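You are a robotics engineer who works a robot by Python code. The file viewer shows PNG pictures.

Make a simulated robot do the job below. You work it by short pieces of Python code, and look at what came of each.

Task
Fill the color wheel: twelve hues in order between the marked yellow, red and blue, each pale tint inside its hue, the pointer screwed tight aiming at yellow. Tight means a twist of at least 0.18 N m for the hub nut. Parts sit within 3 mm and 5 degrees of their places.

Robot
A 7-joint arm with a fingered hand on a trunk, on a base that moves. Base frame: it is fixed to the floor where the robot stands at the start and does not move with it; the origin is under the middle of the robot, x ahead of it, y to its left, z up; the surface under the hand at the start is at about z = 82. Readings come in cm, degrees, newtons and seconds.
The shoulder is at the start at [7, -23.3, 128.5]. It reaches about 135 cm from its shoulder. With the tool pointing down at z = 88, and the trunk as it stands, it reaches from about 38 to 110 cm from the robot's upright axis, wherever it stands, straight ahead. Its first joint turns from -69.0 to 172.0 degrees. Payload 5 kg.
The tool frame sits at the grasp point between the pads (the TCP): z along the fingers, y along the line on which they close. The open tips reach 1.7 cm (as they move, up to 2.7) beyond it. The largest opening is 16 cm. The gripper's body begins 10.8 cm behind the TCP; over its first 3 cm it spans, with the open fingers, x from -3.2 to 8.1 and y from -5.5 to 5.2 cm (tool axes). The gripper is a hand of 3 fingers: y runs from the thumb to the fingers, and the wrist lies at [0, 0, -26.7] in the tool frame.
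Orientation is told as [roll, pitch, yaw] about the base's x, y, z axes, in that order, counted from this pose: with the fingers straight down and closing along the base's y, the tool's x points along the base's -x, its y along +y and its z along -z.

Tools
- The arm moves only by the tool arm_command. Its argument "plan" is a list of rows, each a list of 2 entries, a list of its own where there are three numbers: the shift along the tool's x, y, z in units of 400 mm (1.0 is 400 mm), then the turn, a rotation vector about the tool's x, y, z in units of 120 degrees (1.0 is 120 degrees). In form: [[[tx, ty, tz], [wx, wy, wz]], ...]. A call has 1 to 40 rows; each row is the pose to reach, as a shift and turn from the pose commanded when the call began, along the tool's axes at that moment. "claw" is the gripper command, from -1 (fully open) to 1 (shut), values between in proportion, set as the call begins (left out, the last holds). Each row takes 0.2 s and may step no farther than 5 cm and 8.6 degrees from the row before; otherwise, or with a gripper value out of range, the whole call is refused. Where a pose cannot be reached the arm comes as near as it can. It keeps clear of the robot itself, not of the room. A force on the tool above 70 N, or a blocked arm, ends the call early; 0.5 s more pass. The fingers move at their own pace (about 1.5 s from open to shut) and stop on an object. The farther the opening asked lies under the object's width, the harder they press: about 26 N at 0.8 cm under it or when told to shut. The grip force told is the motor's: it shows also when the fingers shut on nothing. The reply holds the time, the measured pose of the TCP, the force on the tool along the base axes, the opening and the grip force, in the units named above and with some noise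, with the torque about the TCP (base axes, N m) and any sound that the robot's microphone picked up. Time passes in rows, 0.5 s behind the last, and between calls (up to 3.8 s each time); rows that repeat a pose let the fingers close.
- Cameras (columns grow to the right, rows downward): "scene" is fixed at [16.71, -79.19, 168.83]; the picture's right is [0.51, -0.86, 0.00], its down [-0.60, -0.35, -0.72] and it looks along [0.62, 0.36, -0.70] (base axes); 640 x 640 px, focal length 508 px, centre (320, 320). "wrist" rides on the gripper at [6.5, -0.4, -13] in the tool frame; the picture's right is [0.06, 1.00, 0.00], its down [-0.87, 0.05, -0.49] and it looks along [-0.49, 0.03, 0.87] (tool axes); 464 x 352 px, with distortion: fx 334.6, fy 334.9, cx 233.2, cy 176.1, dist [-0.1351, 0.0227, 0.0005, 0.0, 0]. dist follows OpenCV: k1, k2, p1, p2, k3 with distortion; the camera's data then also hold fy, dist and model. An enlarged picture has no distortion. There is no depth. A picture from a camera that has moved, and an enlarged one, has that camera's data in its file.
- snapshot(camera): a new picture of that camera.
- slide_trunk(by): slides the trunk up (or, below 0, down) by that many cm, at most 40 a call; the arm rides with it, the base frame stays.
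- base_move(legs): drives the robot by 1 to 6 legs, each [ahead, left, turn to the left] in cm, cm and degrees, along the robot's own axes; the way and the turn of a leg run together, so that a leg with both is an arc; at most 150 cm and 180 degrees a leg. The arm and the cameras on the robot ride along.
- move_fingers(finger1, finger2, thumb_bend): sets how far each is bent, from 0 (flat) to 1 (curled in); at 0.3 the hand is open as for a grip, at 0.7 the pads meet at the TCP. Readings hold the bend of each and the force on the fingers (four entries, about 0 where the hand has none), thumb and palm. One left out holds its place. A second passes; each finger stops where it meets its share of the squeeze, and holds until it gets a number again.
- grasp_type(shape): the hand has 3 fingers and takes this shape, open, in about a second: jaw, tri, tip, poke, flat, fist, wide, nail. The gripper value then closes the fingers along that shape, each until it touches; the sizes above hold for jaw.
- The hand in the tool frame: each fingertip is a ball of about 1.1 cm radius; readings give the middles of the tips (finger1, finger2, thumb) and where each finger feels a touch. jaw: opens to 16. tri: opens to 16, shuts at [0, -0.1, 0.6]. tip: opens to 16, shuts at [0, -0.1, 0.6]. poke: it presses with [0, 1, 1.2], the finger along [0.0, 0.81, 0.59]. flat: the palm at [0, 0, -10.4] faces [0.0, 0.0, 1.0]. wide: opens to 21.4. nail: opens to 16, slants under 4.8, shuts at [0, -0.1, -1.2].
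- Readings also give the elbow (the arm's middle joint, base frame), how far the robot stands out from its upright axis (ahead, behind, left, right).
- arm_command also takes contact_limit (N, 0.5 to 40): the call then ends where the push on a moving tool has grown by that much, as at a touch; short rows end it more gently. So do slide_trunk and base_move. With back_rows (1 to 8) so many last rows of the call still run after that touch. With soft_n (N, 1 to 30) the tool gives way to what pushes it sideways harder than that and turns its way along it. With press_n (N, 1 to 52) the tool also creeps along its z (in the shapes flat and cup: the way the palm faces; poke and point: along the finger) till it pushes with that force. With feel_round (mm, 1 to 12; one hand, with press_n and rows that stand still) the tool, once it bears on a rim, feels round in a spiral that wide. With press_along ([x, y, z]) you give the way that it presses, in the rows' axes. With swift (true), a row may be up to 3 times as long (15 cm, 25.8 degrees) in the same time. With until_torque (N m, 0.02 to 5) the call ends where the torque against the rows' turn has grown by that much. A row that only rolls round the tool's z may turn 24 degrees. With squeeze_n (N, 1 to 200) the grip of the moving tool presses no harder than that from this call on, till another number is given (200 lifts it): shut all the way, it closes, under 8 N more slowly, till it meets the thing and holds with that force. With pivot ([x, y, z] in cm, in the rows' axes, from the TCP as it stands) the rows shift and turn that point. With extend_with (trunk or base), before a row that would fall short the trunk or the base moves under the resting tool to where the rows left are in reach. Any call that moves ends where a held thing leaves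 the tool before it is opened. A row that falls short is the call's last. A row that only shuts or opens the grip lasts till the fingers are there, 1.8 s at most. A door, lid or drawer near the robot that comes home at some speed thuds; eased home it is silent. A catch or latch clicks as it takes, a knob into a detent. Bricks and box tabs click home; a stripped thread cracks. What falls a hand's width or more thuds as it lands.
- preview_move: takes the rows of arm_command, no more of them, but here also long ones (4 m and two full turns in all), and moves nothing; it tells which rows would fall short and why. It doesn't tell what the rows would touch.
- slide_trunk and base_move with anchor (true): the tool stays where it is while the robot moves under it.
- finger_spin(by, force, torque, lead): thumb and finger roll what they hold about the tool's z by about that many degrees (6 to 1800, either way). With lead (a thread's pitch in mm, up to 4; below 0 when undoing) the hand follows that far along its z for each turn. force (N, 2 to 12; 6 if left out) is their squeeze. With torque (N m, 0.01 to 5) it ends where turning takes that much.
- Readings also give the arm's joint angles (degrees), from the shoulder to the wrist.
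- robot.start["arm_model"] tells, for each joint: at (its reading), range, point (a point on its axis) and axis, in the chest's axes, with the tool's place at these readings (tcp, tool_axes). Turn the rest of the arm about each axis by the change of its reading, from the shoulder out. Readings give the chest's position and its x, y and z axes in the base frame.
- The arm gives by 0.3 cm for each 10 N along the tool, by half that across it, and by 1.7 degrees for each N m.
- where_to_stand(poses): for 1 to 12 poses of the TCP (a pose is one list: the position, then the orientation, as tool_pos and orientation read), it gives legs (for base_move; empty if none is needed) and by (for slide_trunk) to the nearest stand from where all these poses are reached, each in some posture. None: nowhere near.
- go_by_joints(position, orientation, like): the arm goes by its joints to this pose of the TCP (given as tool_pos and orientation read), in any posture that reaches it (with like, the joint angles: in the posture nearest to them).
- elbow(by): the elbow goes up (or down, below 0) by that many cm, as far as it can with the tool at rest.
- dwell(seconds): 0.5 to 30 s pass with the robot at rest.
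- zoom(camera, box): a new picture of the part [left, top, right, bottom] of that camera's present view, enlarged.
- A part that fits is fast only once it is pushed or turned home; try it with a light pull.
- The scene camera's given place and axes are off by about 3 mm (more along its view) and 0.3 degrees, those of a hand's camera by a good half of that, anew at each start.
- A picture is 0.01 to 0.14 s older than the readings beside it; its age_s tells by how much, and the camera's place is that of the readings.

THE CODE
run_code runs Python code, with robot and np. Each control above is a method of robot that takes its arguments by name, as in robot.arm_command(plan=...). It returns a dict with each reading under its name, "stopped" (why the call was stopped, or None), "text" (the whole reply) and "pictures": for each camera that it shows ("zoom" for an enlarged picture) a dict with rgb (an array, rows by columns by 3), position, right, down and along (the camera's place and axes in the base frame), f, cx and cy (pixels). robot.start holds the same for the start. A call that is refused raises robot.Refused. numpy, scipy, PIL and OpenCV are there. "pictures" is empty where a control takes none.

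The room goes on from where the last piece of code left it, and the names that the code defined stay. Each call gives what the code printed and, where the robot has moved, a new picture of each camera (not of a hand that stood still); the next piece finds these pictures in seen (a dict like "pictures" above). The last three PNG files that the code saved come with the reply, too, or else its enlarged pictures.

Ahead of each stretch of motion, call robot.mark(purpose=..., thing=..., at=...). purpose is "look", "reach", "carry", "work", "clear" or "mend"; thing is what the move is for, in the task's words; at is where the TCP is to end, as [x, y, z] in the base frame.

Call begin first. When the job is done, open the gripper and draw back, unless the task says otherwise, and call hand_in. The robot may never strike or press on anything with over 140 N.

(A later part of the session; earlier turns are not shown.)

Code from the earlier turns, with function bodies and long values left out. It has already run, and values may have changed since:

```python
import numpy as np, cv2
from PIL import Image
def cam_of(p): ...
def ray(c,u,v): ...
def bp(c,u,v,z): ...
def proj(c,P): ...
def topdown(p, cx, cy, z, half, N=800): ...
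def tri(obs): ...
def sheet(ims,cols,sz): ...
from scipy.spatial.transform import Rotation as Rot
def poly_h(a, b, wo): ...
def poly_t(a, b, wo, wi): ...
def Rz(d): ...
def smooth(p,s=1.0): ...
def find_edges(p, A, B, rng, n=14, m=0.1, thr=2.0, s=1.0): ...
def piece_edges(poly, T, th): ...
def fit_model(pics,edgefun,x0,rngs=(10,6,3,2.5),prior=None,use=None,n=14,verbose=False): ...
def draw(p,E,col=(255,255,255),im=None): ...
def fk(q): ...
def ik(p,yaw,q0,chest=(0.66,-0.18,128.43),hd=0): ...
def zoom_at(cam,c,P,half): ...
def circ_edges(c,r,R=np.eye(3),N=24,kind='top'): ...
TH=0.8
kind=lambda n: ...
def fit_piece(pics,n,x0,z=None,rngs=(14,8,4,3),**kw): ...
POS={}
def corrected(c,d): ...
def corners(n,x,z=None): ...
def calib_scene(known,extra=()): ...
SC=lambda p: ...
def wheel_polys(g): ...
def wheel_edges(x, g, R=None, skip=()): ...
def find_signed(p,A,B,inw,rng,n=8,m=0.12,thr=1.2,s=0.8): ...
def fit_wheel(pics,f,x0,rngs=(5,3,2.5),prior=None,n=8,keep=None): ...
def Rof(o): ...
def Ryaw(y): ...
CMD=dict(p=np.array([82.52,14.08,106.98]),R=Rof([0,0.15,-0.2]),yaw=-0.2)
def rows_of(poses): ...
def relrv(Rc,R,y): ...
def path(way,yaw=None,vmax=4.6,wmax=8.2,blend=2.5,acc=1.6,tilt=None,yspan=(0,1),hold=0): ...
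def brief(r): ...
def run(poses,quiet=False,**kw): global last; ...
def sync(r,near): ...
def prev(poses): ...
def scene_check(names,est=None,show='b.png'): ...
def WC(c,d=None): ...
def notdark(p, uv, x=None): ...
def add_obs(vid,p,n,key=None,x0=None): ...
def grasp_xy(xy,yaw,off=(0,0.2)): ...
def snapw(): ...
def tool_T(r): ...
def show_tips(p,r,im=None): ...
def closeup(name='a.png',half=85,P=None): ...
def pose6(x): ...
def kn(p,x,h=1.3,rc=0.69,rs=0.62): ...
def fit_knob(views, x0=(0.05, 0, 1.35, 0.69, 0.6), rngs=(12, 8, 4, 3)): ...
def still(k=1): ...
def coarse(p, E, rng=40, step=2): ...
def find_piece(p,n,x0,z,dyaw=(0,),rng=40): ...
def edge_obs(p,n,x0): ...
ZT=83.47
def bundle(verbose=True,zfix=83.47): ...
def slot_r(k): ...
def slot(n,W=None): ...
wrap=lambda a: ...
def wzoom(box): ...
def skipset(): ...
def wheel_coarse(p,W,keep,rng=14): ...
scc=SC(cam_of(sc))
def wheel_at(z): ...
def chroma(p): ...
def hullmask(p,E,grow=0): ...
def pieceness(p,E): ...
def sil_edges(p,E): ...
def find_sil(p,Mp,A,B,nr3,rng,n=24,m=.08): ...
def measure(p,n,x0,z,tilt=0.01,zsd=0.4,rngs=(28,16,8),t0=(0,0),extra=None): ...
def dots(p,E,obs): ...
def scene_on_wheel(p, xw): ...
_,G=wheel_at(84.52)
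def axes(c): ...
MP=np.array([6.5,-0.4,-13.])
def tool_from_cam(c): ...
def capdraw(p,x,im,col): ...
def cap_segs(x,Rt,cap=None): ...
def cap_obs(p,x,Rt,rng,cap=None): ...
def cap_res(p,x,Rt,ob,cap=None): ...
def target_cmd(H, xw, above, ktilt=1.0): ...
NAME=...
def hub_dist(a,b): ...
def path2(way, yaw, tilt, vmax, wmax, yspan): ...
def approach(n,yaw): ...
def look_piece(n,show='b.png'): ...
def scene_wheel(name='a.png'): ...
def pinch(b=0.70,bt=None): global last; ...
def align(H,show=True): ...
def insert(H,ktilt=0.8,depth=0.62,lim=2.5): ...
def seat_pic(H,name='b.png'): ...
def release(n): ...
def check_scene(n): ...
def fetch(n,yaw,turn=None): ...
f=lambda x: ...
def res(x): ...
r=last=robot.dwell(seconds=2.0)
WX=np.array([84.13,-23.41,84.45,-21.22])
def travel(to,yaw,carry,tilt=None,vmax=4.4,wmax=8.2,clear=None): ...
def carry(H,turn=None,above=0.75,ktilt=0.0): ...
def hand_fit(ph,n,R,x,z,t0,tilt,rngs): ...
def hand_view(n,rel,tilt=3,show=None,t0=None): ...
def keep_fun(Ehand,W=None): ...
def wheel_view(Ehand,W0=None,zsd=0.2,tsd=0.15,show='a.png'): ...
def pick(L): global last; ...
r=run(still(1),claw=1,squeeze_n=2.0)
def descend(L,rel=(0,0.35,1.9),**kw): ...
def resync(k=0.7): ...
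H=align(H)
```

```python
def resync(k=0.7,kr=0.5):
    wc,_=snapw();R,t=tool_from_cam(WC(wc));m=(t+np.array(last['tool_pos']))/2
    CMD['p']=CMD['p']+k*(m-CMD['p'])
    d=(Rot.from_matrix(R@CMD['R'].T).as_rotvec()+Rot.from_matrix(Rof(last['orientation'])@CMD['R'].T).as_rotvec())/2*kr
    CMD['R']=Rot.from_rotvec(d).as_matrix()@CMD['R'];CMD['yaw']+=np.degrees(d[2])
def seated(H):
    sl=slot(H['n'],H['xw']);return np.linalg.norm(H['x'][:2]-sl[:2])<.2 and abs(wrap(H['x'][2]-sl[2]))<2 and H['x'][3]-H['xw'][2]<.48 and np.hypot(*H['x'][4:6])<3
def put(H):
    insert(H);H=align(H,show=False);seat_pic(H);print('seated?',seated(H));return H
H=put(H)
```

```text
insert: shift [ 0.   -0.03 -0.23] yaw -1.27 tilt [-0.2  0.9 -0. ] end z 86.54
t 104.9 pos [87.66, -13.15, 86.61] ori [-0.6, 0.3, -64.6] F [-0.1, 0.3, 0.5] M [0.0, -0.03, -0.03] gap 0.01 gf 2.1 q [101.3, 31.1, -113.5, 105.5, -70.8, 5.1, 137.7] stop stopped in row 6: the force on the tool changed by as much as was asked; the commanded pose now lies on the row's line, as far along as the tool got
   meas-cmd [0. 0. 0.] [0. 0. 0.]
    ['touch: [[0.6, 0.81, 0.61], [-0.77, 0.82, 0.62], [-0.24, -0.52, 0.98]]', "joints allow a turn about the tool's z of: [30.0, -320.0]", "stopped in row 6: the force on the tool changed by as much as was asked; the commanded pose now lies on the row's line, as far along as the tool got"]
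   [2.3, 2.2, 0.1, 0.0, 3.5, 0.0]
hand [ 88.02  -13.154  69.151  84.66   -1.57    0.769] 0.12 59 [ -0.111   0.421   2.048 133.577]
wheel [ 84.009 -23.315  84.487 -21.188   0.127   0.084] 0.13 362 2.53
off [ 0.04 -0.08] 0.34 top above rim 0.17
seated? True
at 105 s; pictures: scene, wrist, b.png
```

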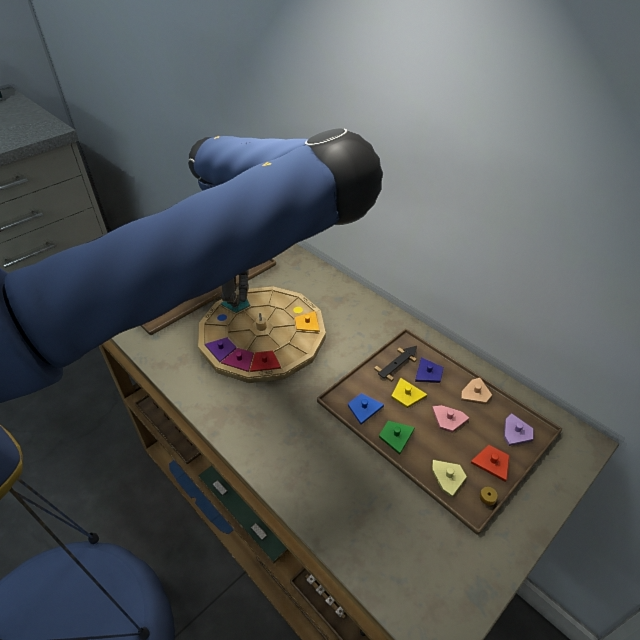

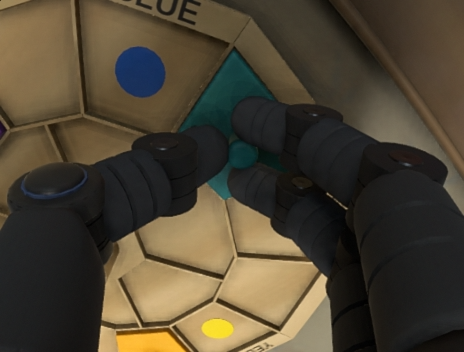

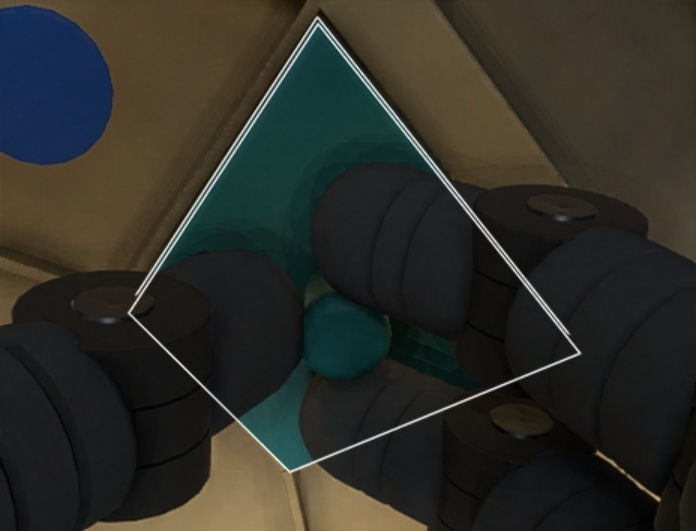

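```python
release('teal');check_scene('ygreen')
H=fetch('ygreen',-45)
```

```text
released teal [[1.47, 2.04, 0.58], [-1.47, 2.08, 0.58], [-0.05, -2.25, 0.57]] [0.0, 0.0, 0.0, 0.0, 0.1, 0.0] [0.2, -0.6, -0.4] None
scene ygreen [ 0. -0. -0.] 9 0
ygreen 12 rows every row is in reach
t 109.1 pos [108.39, 0.84, 88.03] ori [0.3, 0.1, -45.3] F [0.2, 0.3, -0.6] M [-0.01, 0.0, 0.01] gap 1.94 gf 0.0 q [100.3, 6.7, -119.1, 64.7, -68.3, 20.6, 104.6] stop None
   meas-cmd [-0.07 -0.    0.03] [ 0.28 -0.14 -0.3 ]
    ["joints allow a turn about the tool's z of: [70.0, -290.0]"]
see ygreen [108.447   1.163 -17.276  83.509  -0.008  -0.006] e 0.09 m 63 vs [-0.23  0.11 -0.2 ] t-cmd [-0.02  0.01  0.05]
descend by [-0.2   0.06 -2.69] to [108.21   0.9   85.36] zv 85.35 zm 85.37
pinch [[1.45, 1.13, 0.64], [-1.51, 1.04, 0.58], [0.0, -1.17, 0.52]] [1.4 1.5 1.9] [[0.6, 0.76, 0.7], [-0.52, 0.8, 0.68], [0.0, -0.07, 0.76]] gf 2.0 [0.1, -0.22, 0.25] None
held [108.657   1.268 -17.827  83.529  -0.242  -0.133] 0.08 85 [ 0.019  0.378  1.995 27.323]
ygreen 13 rows every row is in reach yaw -18.5 hub 10.8 zmax 91.0
t 114.6 pos [94.72, -22.17, 87.85] ori [0.1, 0.1, -18.7] F [0.0, -0.6, 0.1] M [0.01, 0.01, -0.01] gap 0.02 gf 2.3 q [108.9, 32.3, -125.7, 97.4, -63.1, 12.4, 81.7] stop None
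   meas-cmd [-0.16 -0.07 -0.14] [ 0.13  0.06 -0.16]
    ['touch: [[0.58, 0.87, 0.71], [-0.63, 0.82, 0.76], [0.04, -0.02, 0.76]]', "joints allow a turn about the tool's z of: [90.0, -260.0]"]
   [[1.45, 1.13, 0.64], [-1.51, 1.04, 0.58], [-0.02, -1.01, 0.48]] [1.5, 1.6, 0.0, 0.0, 1.6, 0.1]
hand [ 95.08  -21.798   8.771  86.053  -0.865   1.02 ] 0.19 70 [ 0.018  0.426  2.001 27.414]
wheel [ 84.217 -23.455  84.494 -21.236  -0.033  -0.005] 0.19 264 2.78
off [ 0.01 -0.02] 0.01 top above rim 1.56
at 115 s; pictures: scene, wrist, c.png, b.png, a.png
```

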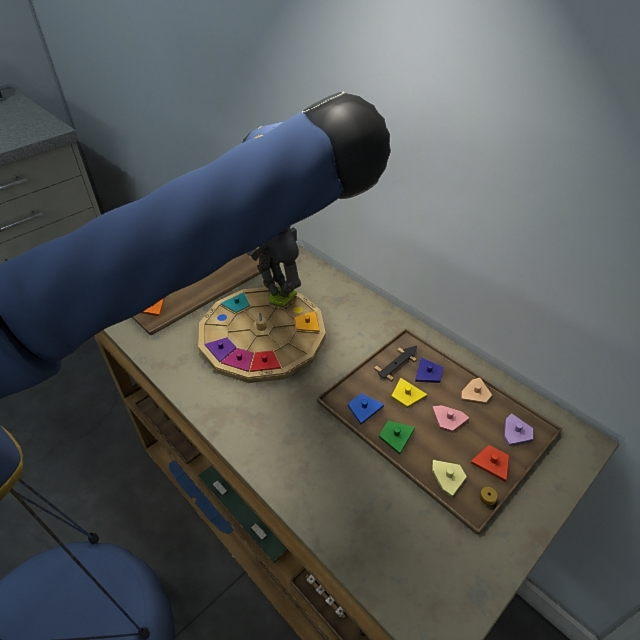

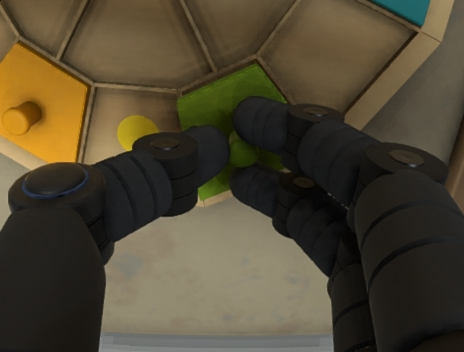

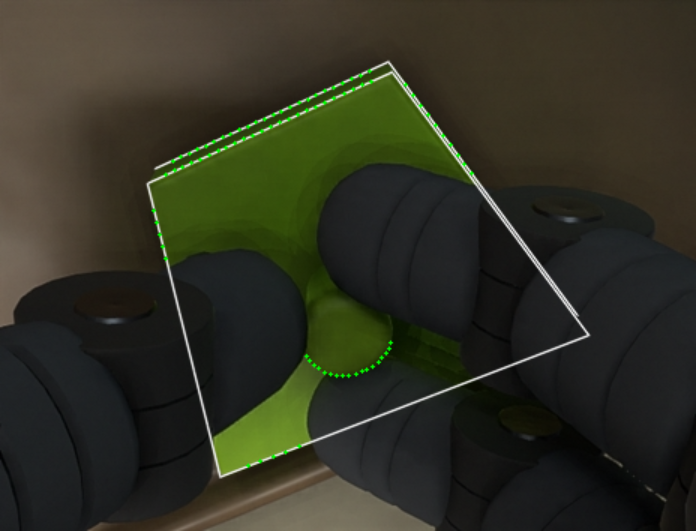

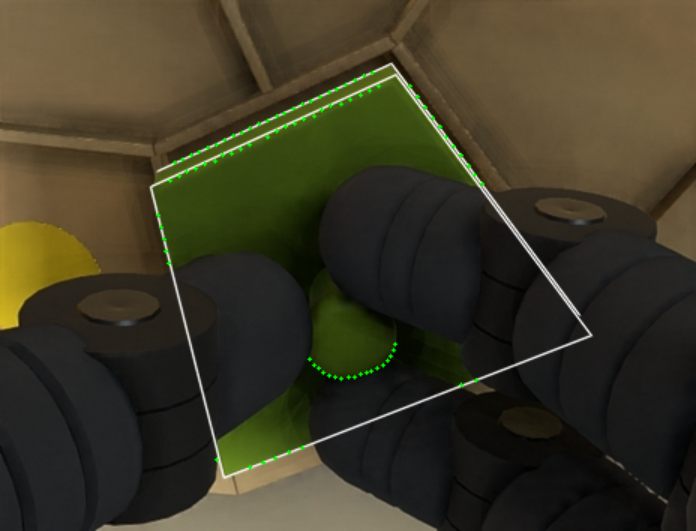

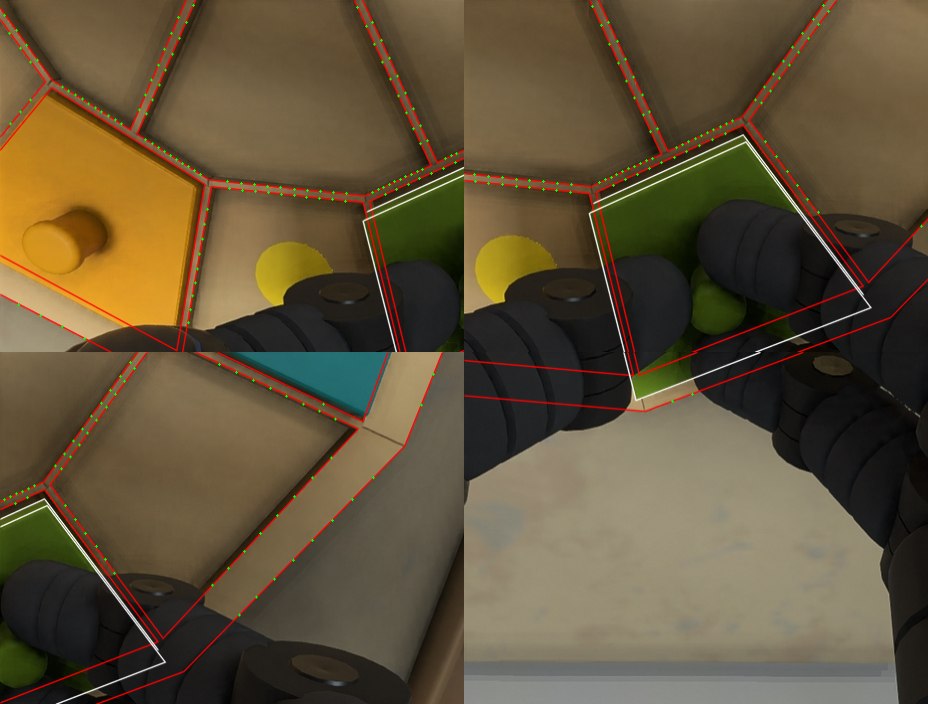

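```python
import os
TILES=[]
def tile(im,txt=''):
    im=cv2.resize(im,(400,304),interpolation=cv2.INTER_AREA).copy();cv2.putText(im,txt,(4,14),0,.5,(255,255,255));TILES.append(im)
def flush():
    if TILES: Image.fromarray(sheet(list(TILES),min(3,len(TILES)),(400,304))).save('s.png')
    TILES.clear()
def look_piece(n,show=None):
    wc,_=snapw();p=WC(zoom_at('wrist',WC(wc),[*POS[n][:2],ZT],80));R,t=tool_from_cam(p)
    x,e,m,E=measure(p,n,POS[n],ZT+(t[2]-CMD['p'][2])*.7,tilt=.15,zsd=.3)
    print('see',n,x[:4].round(2),'e',round(e,2),'m',m,'vs',(x[:3]-POS[n]).round(2))
    tile(dots(p,E,measure.obs),'look '+n)
    return dict(x=x,e=e,m=m,R=R,t=t,n=n)
def pick(L):
    n=L['n'];assert L['m']>30 and L['e']<.5 and np.linalg.norm(L['x'][:2]-POS[n][:2])<.8
    descend(L,rel=(0,0.35,1.88));r=run(still(1),claw=1,squeeze_n=2.0,quiet=True);ff=np.array(r['finger forces'])[[0,1,4]]
    print('pinch',r['fingertips'],ff,r.get('touch'),r['stopped'])
    H=hand_view(n,[0,0.39,1.97,wrap(L['x'][2]-CMD['yaw'])],tilt=.5);print('held',H['x'].round(2),round(H['e'],2),H['m'],H['rel'].round(2))
    ft=np.array(r['fingertips'])
    H['ok']=ff.min()>=1.0 and ff.max()<3.0 and H['m']>25 and abs(H['rel'][0])<.2 and abs(H['rel'][1]-.38)<.25 and abs(ft[0,1]-ft[1,1])<.25 and ft[:2,1].mean()-ft[2,1]>2.05 and H['rel'][2]<2.07
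    if not H['ok']: print('GRIP NOT OK');tile(draw(H['p'],H['E']),'held')
    return H
def align(H,show=False):
    H=hand_view(H['n'],H['rel']);print('hand',H['x'].round(2),round(H['e'],2),H['m'],H['rel'].round(2),[a[0] for a in H['alt']])
    xw,e,m,s=wheel_view(H['E'],np.r_[WX[:3]+(H['t']-CMD['p'])*.6,WX[3]],show='a.png' if show else None)
    sl=slot(H['n'],xw);print('wheel',xw.round(2),round(e,2),m,round(s,2),'| off',(H['x'][:2]-sl[:2]).round(2),round(wrap(H['x'][2]-sl[2]),2),'top above rim',round(H['x'][3]-xw[2],2))
    H['xw']=xw;H['wm']=m;H['we']=e
    p=H['p'];im=draw(p,H['E']);draw(p,[e_ for e_ in wheel_edges(xw[:4],G) if min((e_[0]-p['position'])@p['along'],(e_[1]-p['position'])@p['along'])>5],(255,0,0),im);tile(im,H['n'])
    return H
def put(H):
    insert(H);H=align(H);H['seated']=seated(H);print('seated?',H['seated']);return H
def wheel_tile(): tile(robot.zoom(camera='scene',box=[192,262,332,402])['pictures']['zoom']['rgb'][90:576])
def fetch(n,yaw,turn=None):
    approach(n,yaw);L=look_piece(n);globals()['L']=L;wheel_tile()
    H=pick(L);globals()['H']=H
    if H['ok']:
        carry(H,turn);H=align(H)
    return H
def brief(r):
    print('t',r['time'],'pos',r['tool_pos'],'F',r['contact_force'],'q',np.round(r['joint angles']),'stop',(r['stopped'] or '')[:50])
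def run(poses,quiet=False,**kw):
    global last
    r=robot.arm_command(plan=rows_of(poses),**kw);last=r
    if r['stopped'] is None and 'press_n' not in kw and 'soft_n' not in kw: CMD.update(p=poses[-1][0].copy(),R=poses[-1][1].copy(),yaw=poses[-1][2])
    else: sync(r,poses[-1][2])
    if not quiet:
        brief(r);extra=[l for l in r['text'].split('\n') if l.split(':')[0] not in robot.start and not l.startswith(('joints allow','stopped'))]
        if extra: print('   ',extra)
    return r
def step(n,yaw,turn=None):
    global H
    try:
        H=put(H)
        if H['seated']:
            release(H['n']);check_scene(n);H=fetch(n,yaw,turn)
    finally: flush()
step('orange',-18)
```

```text
insert: shift [-0.04 -0.01 -0.47] yaw -0.01 tilt [ 0.7 -0.8  0. ] end z 86.58
t 116.5 pos [94.87, -22.16, 86.87] F [-0.7, -0.5, -1.3] q [ 108.   33. -125.   98.  -62.   10.   82.] stop stopped in row 6: the force on the tool changed by
    ['touch: [[0.75, 0.87, 0.73], [-0.76, 0.81, 0.73], [-0.04, -0.12, 0.73]]']
   [1.9, 2.1, 0.0, 0.0, 1.8, 0.0]
hand [ 95.03 -21.68   8.64  84.96   0.21   0.62] 0.2 79 [ 0.05  0.42  1.98 27.29] [79, 79, 75, 74, 72]
wheel [ 84.13 -23.4   84.41 -21.15   0.06  -0.  ] 0.2 226 2.74 | off [0.05 0.04] -0.21 top above rim 0.55
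seated? False
at 116 s; pictures: scene, wrist, s.png
```

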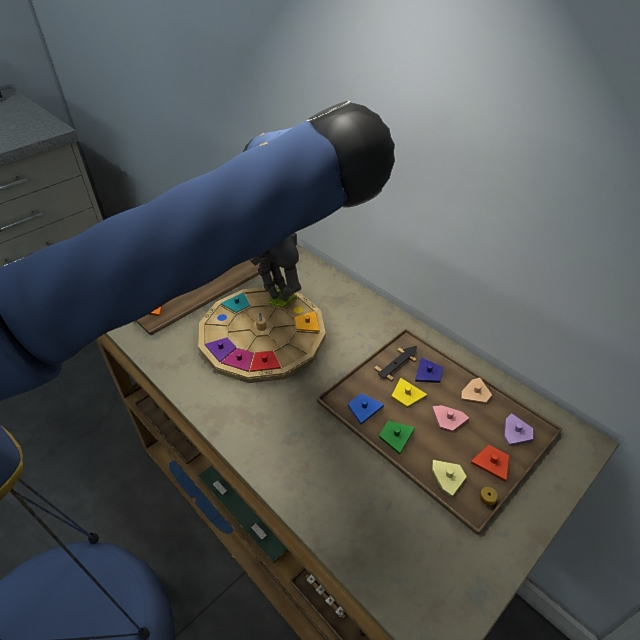

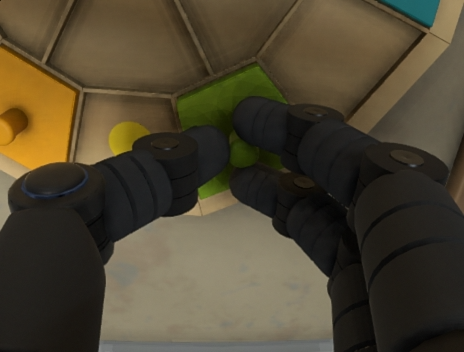

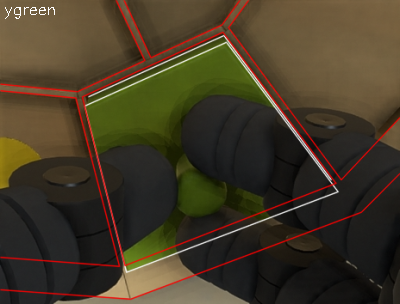

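```python
def finish(H,dz=None):
    dz=dz or float(np.clip(H['x'][3]-H['xw'][2]-.25,.1,.4))
    p0=CMD['p'].copy();R_,y_=CMD['R'].copy(),CMD['yaw'];r=run([(p0+[0,0,-dz*a],R_,y_) for a in (.5,1.)],contact_limit=3.5)
    if r['stopped']: CMD.update(p=np.array([p0[0],p0[1],np.clip(r['tool_pos'][2],p0[2]-dz,p0[2])]),R=R_,yaw=y_)
    H=align(H);H['seated']=seated(H);print('seated?',H['seated']);return H
def nxt(n,yaw,turn=None):
    global H
    try:
        if H['seated']:
            release(H['n']);check_scene(n);H=fetch(n,yaw,turn)
    finally: flush()
H=finish(H);nxt('orange',-18)
```

```text
t 117.2 pos [94.89, -22.12, 86.7] F [0.1, -0.2, 0.5] q [ 108.   33. -125.   98.  -62.   10.   82.] stop 
    ['touch: [[0.75, 0.81, 0.68], [-0.8, 0.86, 0.65], [-0.08, -0.08, 0.69]]']
hand [ 95.04 -21.59   8.87  84.77  -0.68   0.05] 0.14 85 [ 0.03  0.4   1.94 27.52] [85, 85, 85, 85, 85]
wheel [ 84.17 -23.28  84.44 -21.25  -0.03   0.01] 0.17 227 2.66 | off [0.01 0.02] 0.12 top above rim 0.34
seated? True
released ygreen [[1.44, 2.08, 0.64], [-1.53, 2.08, 0.61], [-0.03, -2.21, 0.53]] [0.0, 0.0, 0.0, 0.0, 0.1, 0.0] [0.1, 0.2, 0.2] None
scene orange [ 0.01 -0.02  0.06] 0.03 16
orange 13 rows every row is in reach
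t 121.7 pos [77.55, 5.46, 87.86] F [-0.2, -0.2, -0.6] q [ 105.   14. -115.  113.  -65.    5.  115.] stop 
see orange [ 77.63   5.77 -57.86  83.51] e 0.11 m 67 vs [-0.09  0.07  0.16]
descend by [-0.18  0.01 -2.56] to [77.44  5.45 85.38] zv 85.37 zm 85.42
pinch [[1.48, 0.92, 0.69], [-1.52, 1.09, 0.72], [-0.03, -1.22, 0.55]] [2.  2.1 2.8] [[0.59, 0.69, 0.77], [-0.8, 0.74, 0.71], [0.04, -0.23, 0.68]] None
held [ 77.66   5.87 -59.1   83.45   0.36  -0.28] 0.2 59 [ -0.01   0.34   2.   -41.18]
orange 19 rows every row is in reach yaw -40.0 hub 1.4 zmax 93.6
t 128.6 pos [85.47, -34.47, 87.94] F [-0.2, 0.1, -0.5] q [ 111.   48. -126.  110.  -67.    6.   98.] stop 
    ['touch: [[0.58, 0.68, 0.69], [-0.63, 0.81, 0.71], [-0.07, -0.11, 0.77]]']
   [[1.48, 0.92, 0.69], [-1.48, 1.18, 0.7], [0.04, -1.05, 0.57]] [2.1, 2.1, 0.0, 0.0, 2.2, 0.0]
hand [ 85.89 -34.06 -80.84  85.94   0.74  -1.92] 0.05 58 [ -0.05   0.51   2.   -40.77] [58, 58, 58, 58, 58]
wheel [ 84.03 -23.35  84.38 -21.23  -0.     0.15] 0.21 248 2.57 | off [0.19 0.14] 0.39 top above rim 1.56
at 129 s; pictures: scene, wrist, s.png
```

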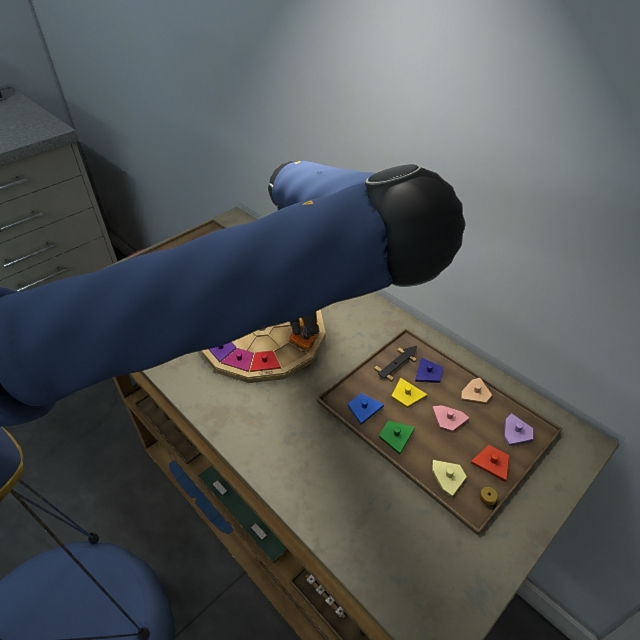

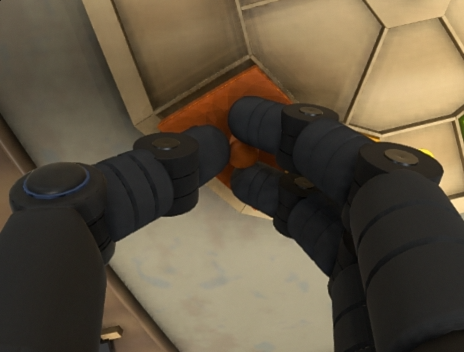

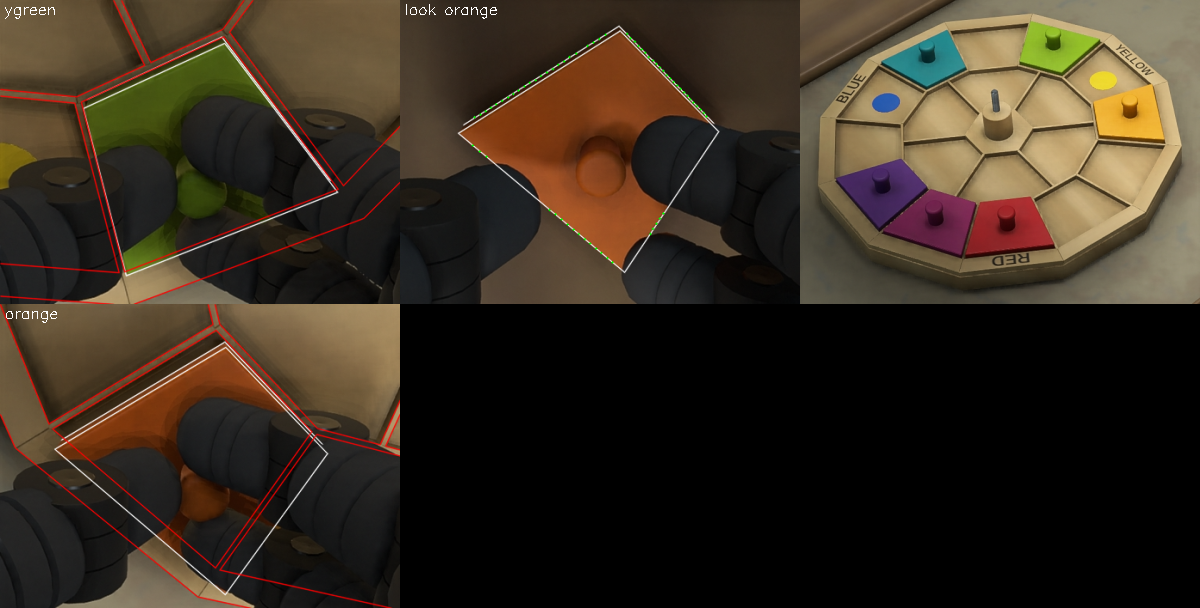

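```python
def put(H):
    r=insert(H,lim=3.0,depth=.58);H=align(H);H['seated']=seated(H);print('seated?',H['seated'])
    sl=slot(H['n'],H['xw']);h=H['x'][3]-H['xw'][2]
    if not H['seated'] and .45<h<.62 and np.hypot(*H['x'][4:6])<2.5 and np.linalg.norm(H['x'][:2]-sl[:2])<.13: H=finish(H)
    return H
step('green',-40)
```

```text
insert: shift [-0.15 -0.12 -0.45] yaw -0.39 tilt [-0.6  1.6 -0. ] end z 86.63
t 130.1 pos [85.37, -34.61, 86.67] F [0.5, -0.1, 2.6] q [ 110.   48. -126.  109.  -67.    6.   98.] stop 
    ['touch: [[0.62, 0.69, 0.56], [-0.73, 0.79, 0.65], [-0.03, -0.15, 0.59]]']
   [2.2, 2.5, 0.0, 0.0, 3.1, 0.0]
hand [ 85.78 -34.34 -81.42  84.65  -0.42   1.44] 0.09 84 [ -0.08   0.45   2.03 -40.95] [84, 84, 84, 84, 84]
wheel [ 84.09 -23.47  84.42 -21.33  -0.08   0.01] 0.23 193 2.18 | off [ 0.04 -0.02] -0.09 top above rim 0.23
seated? True
released orange [[1.46, 2.1, 0.63], [-1.49, 2.05, 0.55], [0.0, -2.2, 0.53]] [0.0, 0.0, 0.0, 0.0, 0.1, 0.0] [0.1, -0.5, 0.0] None
scene green [ 0.01 -0.02 -0.18] 0.19 120
green 13 rows every row is in reach
t 134.5 pos [73.66, -63.48, 87.76] F [0.9, -0.3, -0.1] q [ 123.   78. -134.  108.  -77.    2.   68.] stop 
see green [ 73.6  -63.14 -91.74  83.5 ] e 0.23 m 70 vs [-0.31  0.05 -0.38]
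descend by [-0.39  0.02 -2.47] to [ 73.33 -63.42  85.4 ] zv 85.38 zm 85.45
pinch [[1.53, 0.92, 0.66], [-1.55, 0.83, 0.75], [-0.05, -1.25, 0.57]] [2.1 2.1 2.6] [[0.81, 0.66, 0.72], [-0.64, 0.69, 0.79], [-0.04, -0.18, 0.76]] None
held [ 73.59 -62.97 -90.02  83.49   0.23  -0.38] 0.12 79 [  0.02   0.33   2.01 -49.94]
green 21 rows every row is in reach yaw 88.7 hub 8.3 zmax 91.0
t 141.6 pos [92.87, -16.39, 88.15] F [0.9, -0.6, -0.5] q [ 108.   29. -124.  100.  -63.   12.  -20.] stop 
    ['touch: [[0.63, 0.86, 0.83], [-0.71, 1.03, 0.73], [-0.03, 0.18, 0.74]]']
   [[1.51, 1.2, 0.68], [-1.53, 1.13, 0.76], [-0.06, -0.9, 0.52]] [2.7, 2.3, 0.0, 0.0, 2.9, 0.1]
hand [ 92.48 -16.44  41.38  86.25  -1.    -4.5 ] 0.23 61 [ -0.01   0.58   2.04 -47.39] [61, 61, 61, 59, 59]
wheel [ 84.44 -23.28  84.45 -21.09  -0.02  -0.02] 0.18 193 1.6 | off [-0.5  -0.06] 2.47 top above rim 1.8
at 142 s; pictures: scene, wrist, s.png
```

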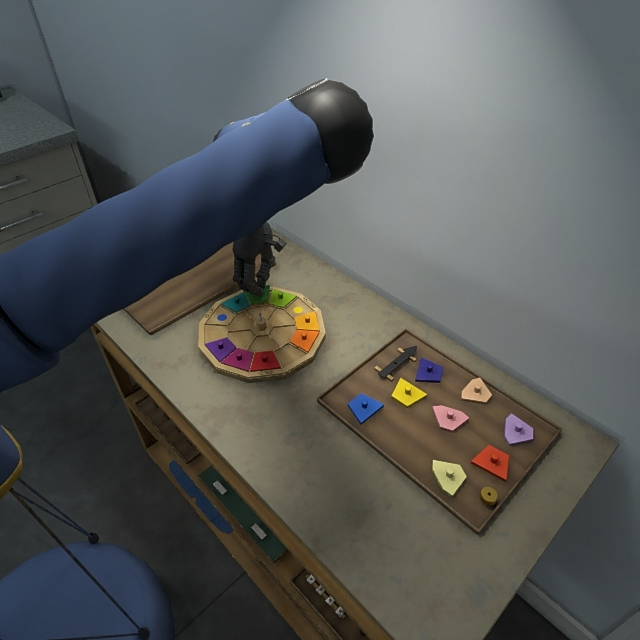

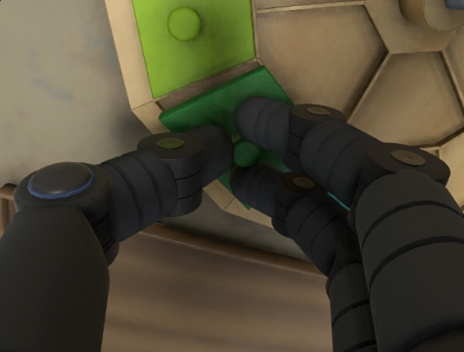

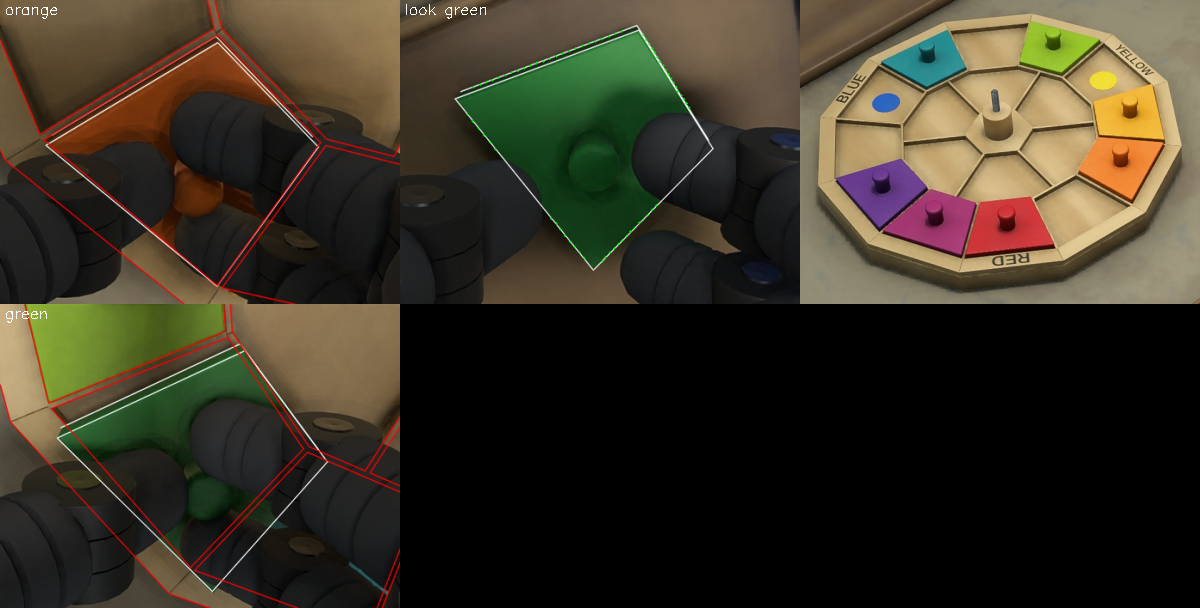

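```python
H=put(H);flush()
```

```text
insert: shift [ 0.62  0.01 -0.74] yaw -2.47 tilt [ 1.   3.5 -0. ] end z 86.54
t 143.8 pos [93.51, -16.48, 86.76] F [0.3, 0.0, 0.6] q [ 107.   28. -124.   96.  -63.   15.  -20.] stop stopped in row 7: the force on the tool changed by
    ['touch: [[0.77, 0.85, 0.72], [-0.73, 0.9, 0.88], [0.14, -0.16, 1.04]]']
   [3.2, 2.7, 0.1, 0.0, 3.7, 0.0]
hand [ 92.9  -16.45  39.17  84.92   1.13   1.68] 0.11 73 [  0.03   0.68   1.84 -47.14] [69, 64, 64, 64, 64]
wheel [ 84.41 -23.26  84.37 -21.27  -0.12  -0.06] 0.18 158 1.59 | off [-0.08 -0.06] 0.43 top above rim 0.55
seated? False
t 144.9 pos [93.55, -16.47, 86.77] F [-0.1, 0.9, 0.5] q [ 106.   28. -124.   96.  -63.   15.  -20.] stop stopped in row 2: the force on the tool changed by
    ['touch: [[0.75, 0.83, 0.74], [-0.57, 0.92, 0.64], [-0.05, 0.14, 0.69]]']
hand [ 92.95 -16.29  39.33  84.78   2.72   3.31] 0.24 73 [ -0.05   0.65   2.04 -46.97] [70, 70, 70, 70, 70]
wheel [ 84.36 -23.21  84.44 -21.22   0.    -0.09] 0.19 164 1.53 | off [0.03 0.04] 0.55 top above rim 0.34
seated? False
at 145 s; pictures: scene, wrist, s.png
```

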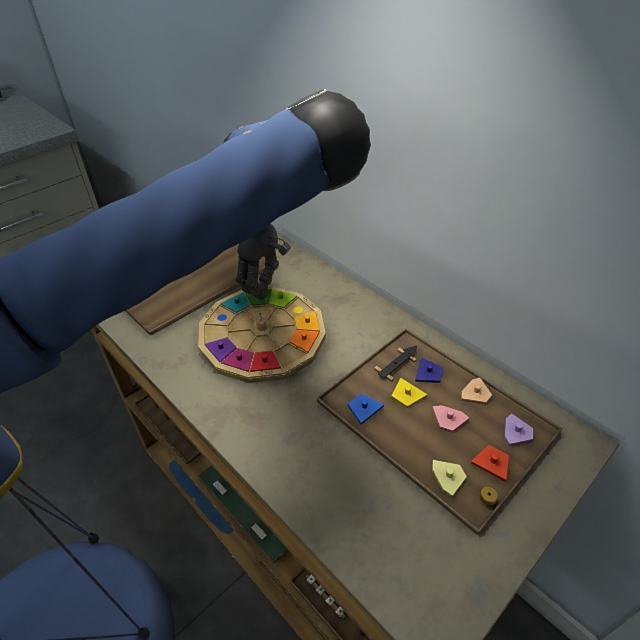

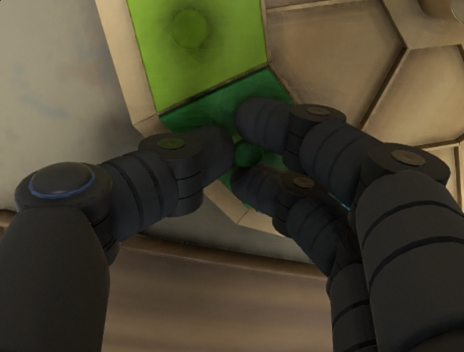

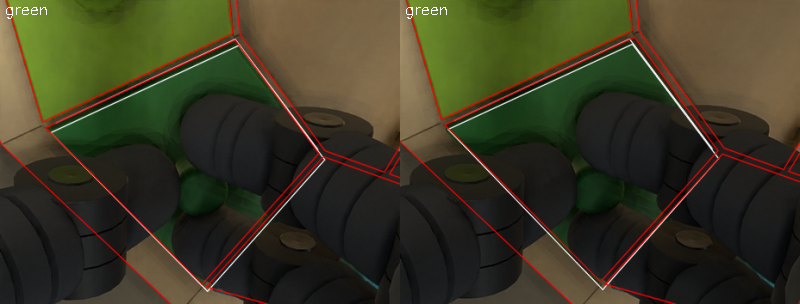

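```python
Image.fromarray(zoom_at('scene',scc,H['x'][[0,1,3]],24)['rgb']).save('s.png')
```

```text
at 145 s; pictures: s.png
```

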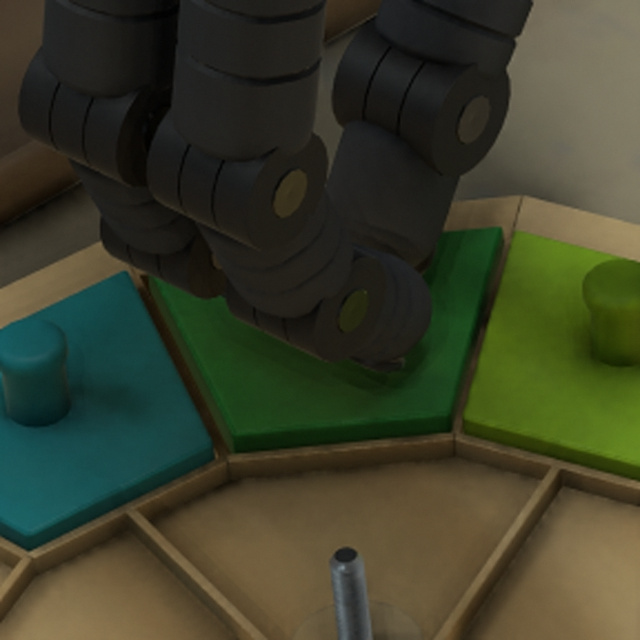

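```python
SQ=1.5
def pick(L):
    n=L['n'];assert L['m']>30 and L['e']<.5 and np.linalg.norm(L['x'][:2]-POS[n][:2])<.8
    descend(L,rel=(0,0.37,1.85));r=run(still(1),claw=1,squeeze_n=SQ,quiet=True);ff=np.array(r['finger forces'])[[0,1,4]]
    print('pinch',r['time'],r['fingertips'],ff,r.get('touch'),r['stopped'])
    H=hand_view(n,[0,0.39,1.96,wrap(L['x'][2]-CMD['yaw'])],tilt=.5);print('held',H['x'].round(2),round(H['e'],2),H['m'],H['rel'].round(2))
    ft=np.array(r['fingertips'])
    H['ok']=ff.min()>=0.7 and ff.max()<3.0 and H['m']>25 and abs(H['rel'][0])<.2 and abs(H['rel'][1]-.38)<.25 and abs(ft[0,1]-ft[1,1])<.3 and ft[:2,1].mean()-ft[2,1]>2.05 and H['rel'][2]<2.06
    if not H['ok']: print('GRIP NOT OK');tile(draw(H['p'],H['E']),'held')
    return H
def wheel_for(yaw):
    # the wheel's apparent centre shifts a little with the hand's heading (camera mount)
    return np.r_[WX[:2]+np.array([0.13*np.sin(np.radians(yaw))+0.08,0.05]),WX[2:]]
def carry(H,turn=None,above=0.7):
    n=H['n'];sl=slot(n);dy=wrap(sl[2]-H['x'][2]) if turn is None else turn+wrap(sl[2]-H['x'][2]-turn)
    yn=CMD['yaw']+dy;sl=slot(n,wheel_for(yn));rel=H['rel']+[0,.06,0,0];to=np.r_[sl[:2],WX[2]+above+TH]-Ryaw(yn)@rel[:3]
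    ps=travel(to,yn,True,vmax=3.4,wmax=8.0);t=prev(ps).split('\n')[0];print(n,len(ps),'rows',t,'yaw',round(yn,1),'hub',round(min(np.linalg.norm(q[0][:2]-WX[:2]) for q in ps),1),'zmax',round(max(q[0][2] for q in ps),1))
    assert 'every row' in t,prev(ps)
    robot.mark(purpose='carry',thing=NAME[n],at=[float(to[0]),float(to[1]),float(to[2]-above-.5)])
    r=run(ps);print('  ',r['fingertips'],r['finger forces']);assert r['stopped'] is None;resync();return r
H['seated']=True;nxt('blue',88)
```

```text
released green [[1.49, 2.14, 0.52], [-1.49, 2.02, 0.58], [-0.06, -2.27, 0.44]] [0.1, 0.0, 0.0, 0.0, 0.1, 0.0] [-0.3, -1.0, -0.2] None
scene blue [ 0.01  0.01 -0.01] 0.16 144
blue 15 rows every row is in reach
t 149.8 pos [77.11, -54.74, 87.76] F [0.6, 0.8, 0.0] q [ 118.   70. -132.  111.  -72.    3.  -50.] stop 
see blue [  76.72  -54.44 -107.61   83.52] e 0.08 m 62 vs [-0.    0.24 -0.12]
descend by [ 0.02  0.17 -2.4 ] to [ 77.09 -54.52  85.44] zv 85.43 zm 85.46
pinch 152.6 [[1.49, 0.94, 0.62], [-1.46, 1.03, 0.64], [-0.05, -1.42, 0.5]] [1.2 1.2 1. ] [[0.6, 0.56, 0.67], [-0.56, 0.62, 0.7], [0.06, -0.28, 0.7]] None
held [ 76.89 -54.68 253.37  83.44   0.75  -0.39] 0.2 55 [ -0.03   0.24   1.99 165.49]
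blue 23 rows every row is in reach yaw -66.7 hub 7.8 zmax 91.0
t 157.6 pos [81.99, -12.61, 87.92] F [-0.5, 0.1, -0.1] q [ 104.   32. -115.  114.  -69.    3.  147.] stop 
    ['touch: [[0.72, 0.62, 0.67], [-0.63, 0.67, 0.73], [-0.14, -0.28, 0.79]]']
   [[1.47, 0.94, 0.68], [-1.49, 0.98, 0.78], [-0.05, -1.36, 0.47]] [1.3, 1.2, 0.0, 0.0, 1.2, 0.1]
hand [ 82.31 -12.47  99.77  85.97   0.17  -0.81] 0.09 68 [ -0.03   0.28   2.07 166.4 ] [68, 68, 68, 68, 68]
wheel [ 84.04 -23.25  84.53 -21.32   0.23   0.16] 0.16 327 1.87 | off [-0.07 -0.07] 1.09 top above rim 1.44
at 158 s; pictures: scene, wrist, s.png
```

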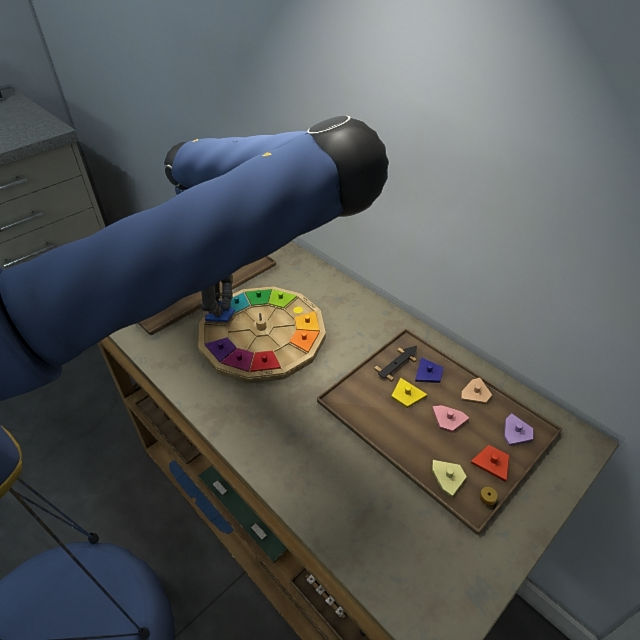

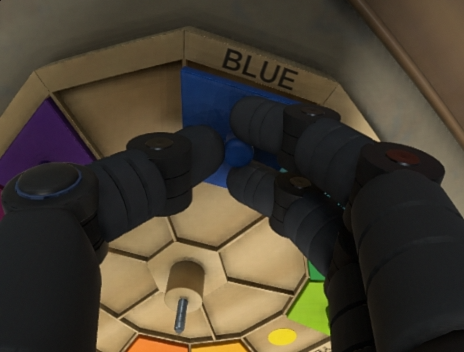

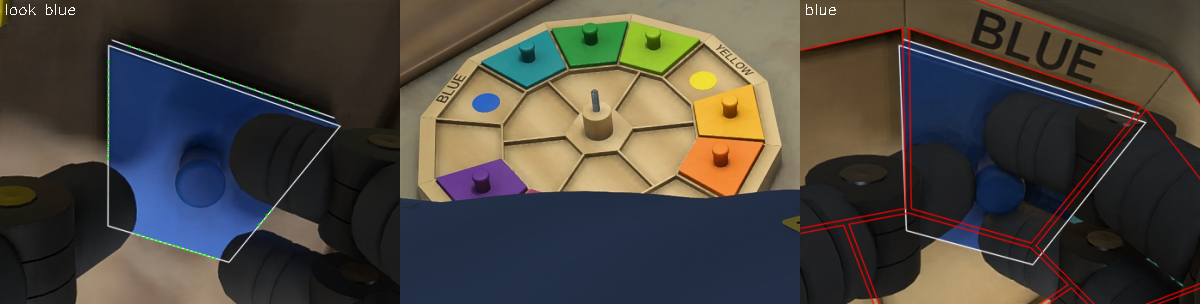

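```python
def seated(H):
    sl=slot(H['n'],H['xw']);h=H['x'][3]-H['xw'][2];tl=np.hypot(*H['x'][4:6])
    return np.linalg.norm(H['x'][:2]-sl[:2])<.2 and abs(wrap(H['x'][2]-sl[2]))<2 and ((h<.48 and tl<3) or (h<.37 and tl<4.5))
step('rorange',-60)
```

```text
insert: shift [ 0.09  0.08 -0.34] yaw -1.09 tilt [-0.1  0.6 -0. ] end z 86.75
t 159.2 pos [82.13, -12.6, 86.68] F [0.3, 1.0, 0.7] q [ 103.   32. -115.  113.  -69.    3.  147.] stop 
    ['touch: [[0.83, 0.62, 0.68], [-0.54, 0.67, 0.68], [0.04, -0.3, 0.7]]']
   [1.7, 1.1, 0.0, 0.0, 1.1, 0.0]
hand [ 82.42 -12.55  98.72  84.7   -1.08   0.4 ] 0.18 78 [ -0.     0.26   2.   166.44] [78, 78, 78, 78, 78]
wheel [ 84.07 -23.38  84.36 -21.27   0.24   0.18] 0.12 288 2.32 | off [ 0.02 -0.03] -0.02 top above rim 0.33
seated? True
released blue [[1.55, 2.16, 0.64], [-1.48, 2.05, 0.75], [0.07, -2.13, 0.44]] [0.0, 0.1, 0.0, 0.0, 0.0, 0.0] [0.7, -0.1, -0.2] None
scene rorange [ 0.01  0.   -0.03] 0.27 117
rorange 22 rows every row is in reach
t 165.8 pos [77.54, -81.74, 87.92] F [-0.2, 0.7, 0.4] q [ 116.   78. -129.   83.  -78.    6.   64.] stop 
see rorange [ 77.31 -81.44 175.67  83.41] e 0.15 m 65 vs [-0.46  0.05  0.14]
descend by [-0.5   0.13 -2.71] to [ 77.01 -81.58  85.27] zv 85.21 zm 85.4
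pinch 167.7 [[1.44, 1.16, 0.68], [-1.41, 1.23, 0.67], [-0.08, -1.35, 0.52]] [0.4 1.  0.4] [[1.13, 0.92, 1.39], [-1.19, 0.9, 1.53], [0.04, -1.09, 1.37]] None
held [  77.34  -81.36 -184.92   83.45   -0.61   -0.45] 0.14 56 [  -0.03    0.31    1.91 -124.81]
GRIP NOT OK
at 168 s; pictures: scene, wrist, s.png
```

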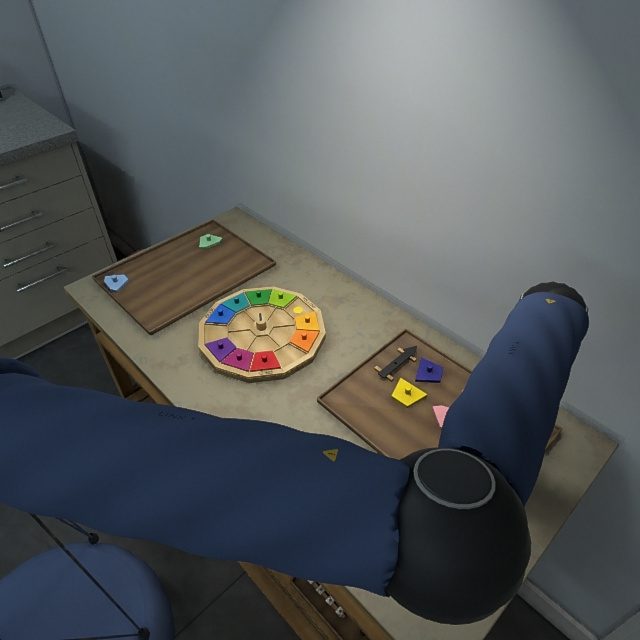

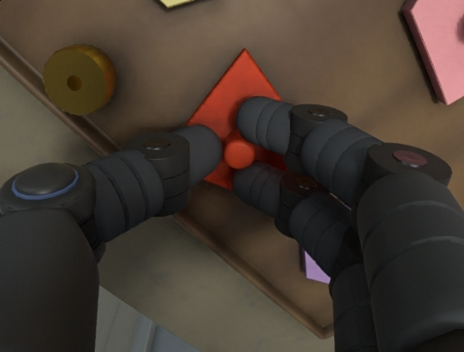

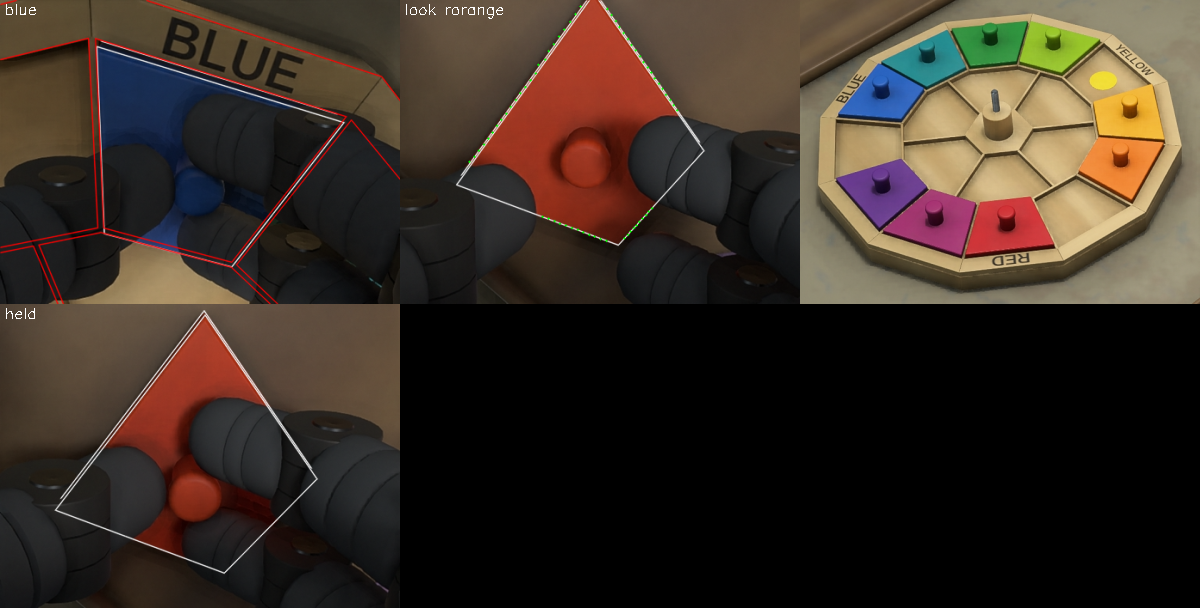

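```python
wc,_=snapw();NUTV=[WC(robot.zoom(camera='wrist',box=[10,25,155,135])['pictures']['zoom'])]
def settle(H,dz):
    n=H['n'];r=run([(CMD['p']+[0,0,dz],CMD['R'],CMD['yaw'])]*2,quiet=True);ff=np.array(r['finger forces'])[[0,1,4]]
    print('pinch',r['time'],r['fingertips'],ff,r.get('touch'),r['stopped'])
    H=hand_view(n,H['rel']+[0,0,dz,0],tilt=.5);print('held',H['x'].round(2),round(H['e'],2),H['m'],H['rel'].round(2));ft=np.array(r['fingertips'])
    H['ok']=ff.min()>=0.7 and ff.max()<3.0 and H['m']>25 and abs(H['rel'][0])<.2 and abs(H['rel'][1]-.38)<.25 and abs(ft[0,1]-ft[1,1])<.3 and ft[:2,1].mean()-ft[2,1]>2.05 and H['rel'][2]<2.08
    return H
H=settle(H,0.07)
if H['ok']: carry(H);H=align(H)
tile(NUTV[0]['rgb'],'nut');flush()
```

```text
pinch 168.2 [[1.57, 1.02, 0.59], [-1.45, 1.1, 0.67], [0.0, -1.28, 0.43]] [1.1 1.4 1.3] [[0.71, 0.58, 0.59], [-0.67, 0.76, 0.72], [-0.03, -0.27, 0.73]] None
held [  77.25  -81.45 -184.85   83.49   -0.36   -0.51] 0.16 55 [  -0.03    0.3     1.91 -124.74]
rorange 20 rows every row is in reach yaw 13.5 hub 11.2 zmax 91.0
t 172.6 pos [80.08, -33.84, 87.96] F [0.6, -0.2, -1.4] q [ 110.   52. -123.  117.  -70.    3.   48.] stop 
    ['touch: [[0.75, 0.67, 0.57], [-0.72, 0.66, 0.72], [0.01, -0.34, 0.61]]']
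   [[1.57, 1.02, 0.59], [-1.49, 1.15, 0.6], [0.0, -1.28, 0.43]] [1.1, 1.2, 0.0, 0.1, 1.0, 0.1]
hand [  79.99  -33.66 -111.03   86.04    0.94    0.03] 0.07 56 [  -0.03    0.32    1.85 -124.6 ] [56, 56, 56, 56, 56]
wheel [ 84.04 -23.58  84.37 -21.21  -0.11   0.33] 0.13 177 1.46 | off [-0.07  0.16] 0.18 top above rim 1.67
at 173 s; pictures: scene, wrist, s.png
```

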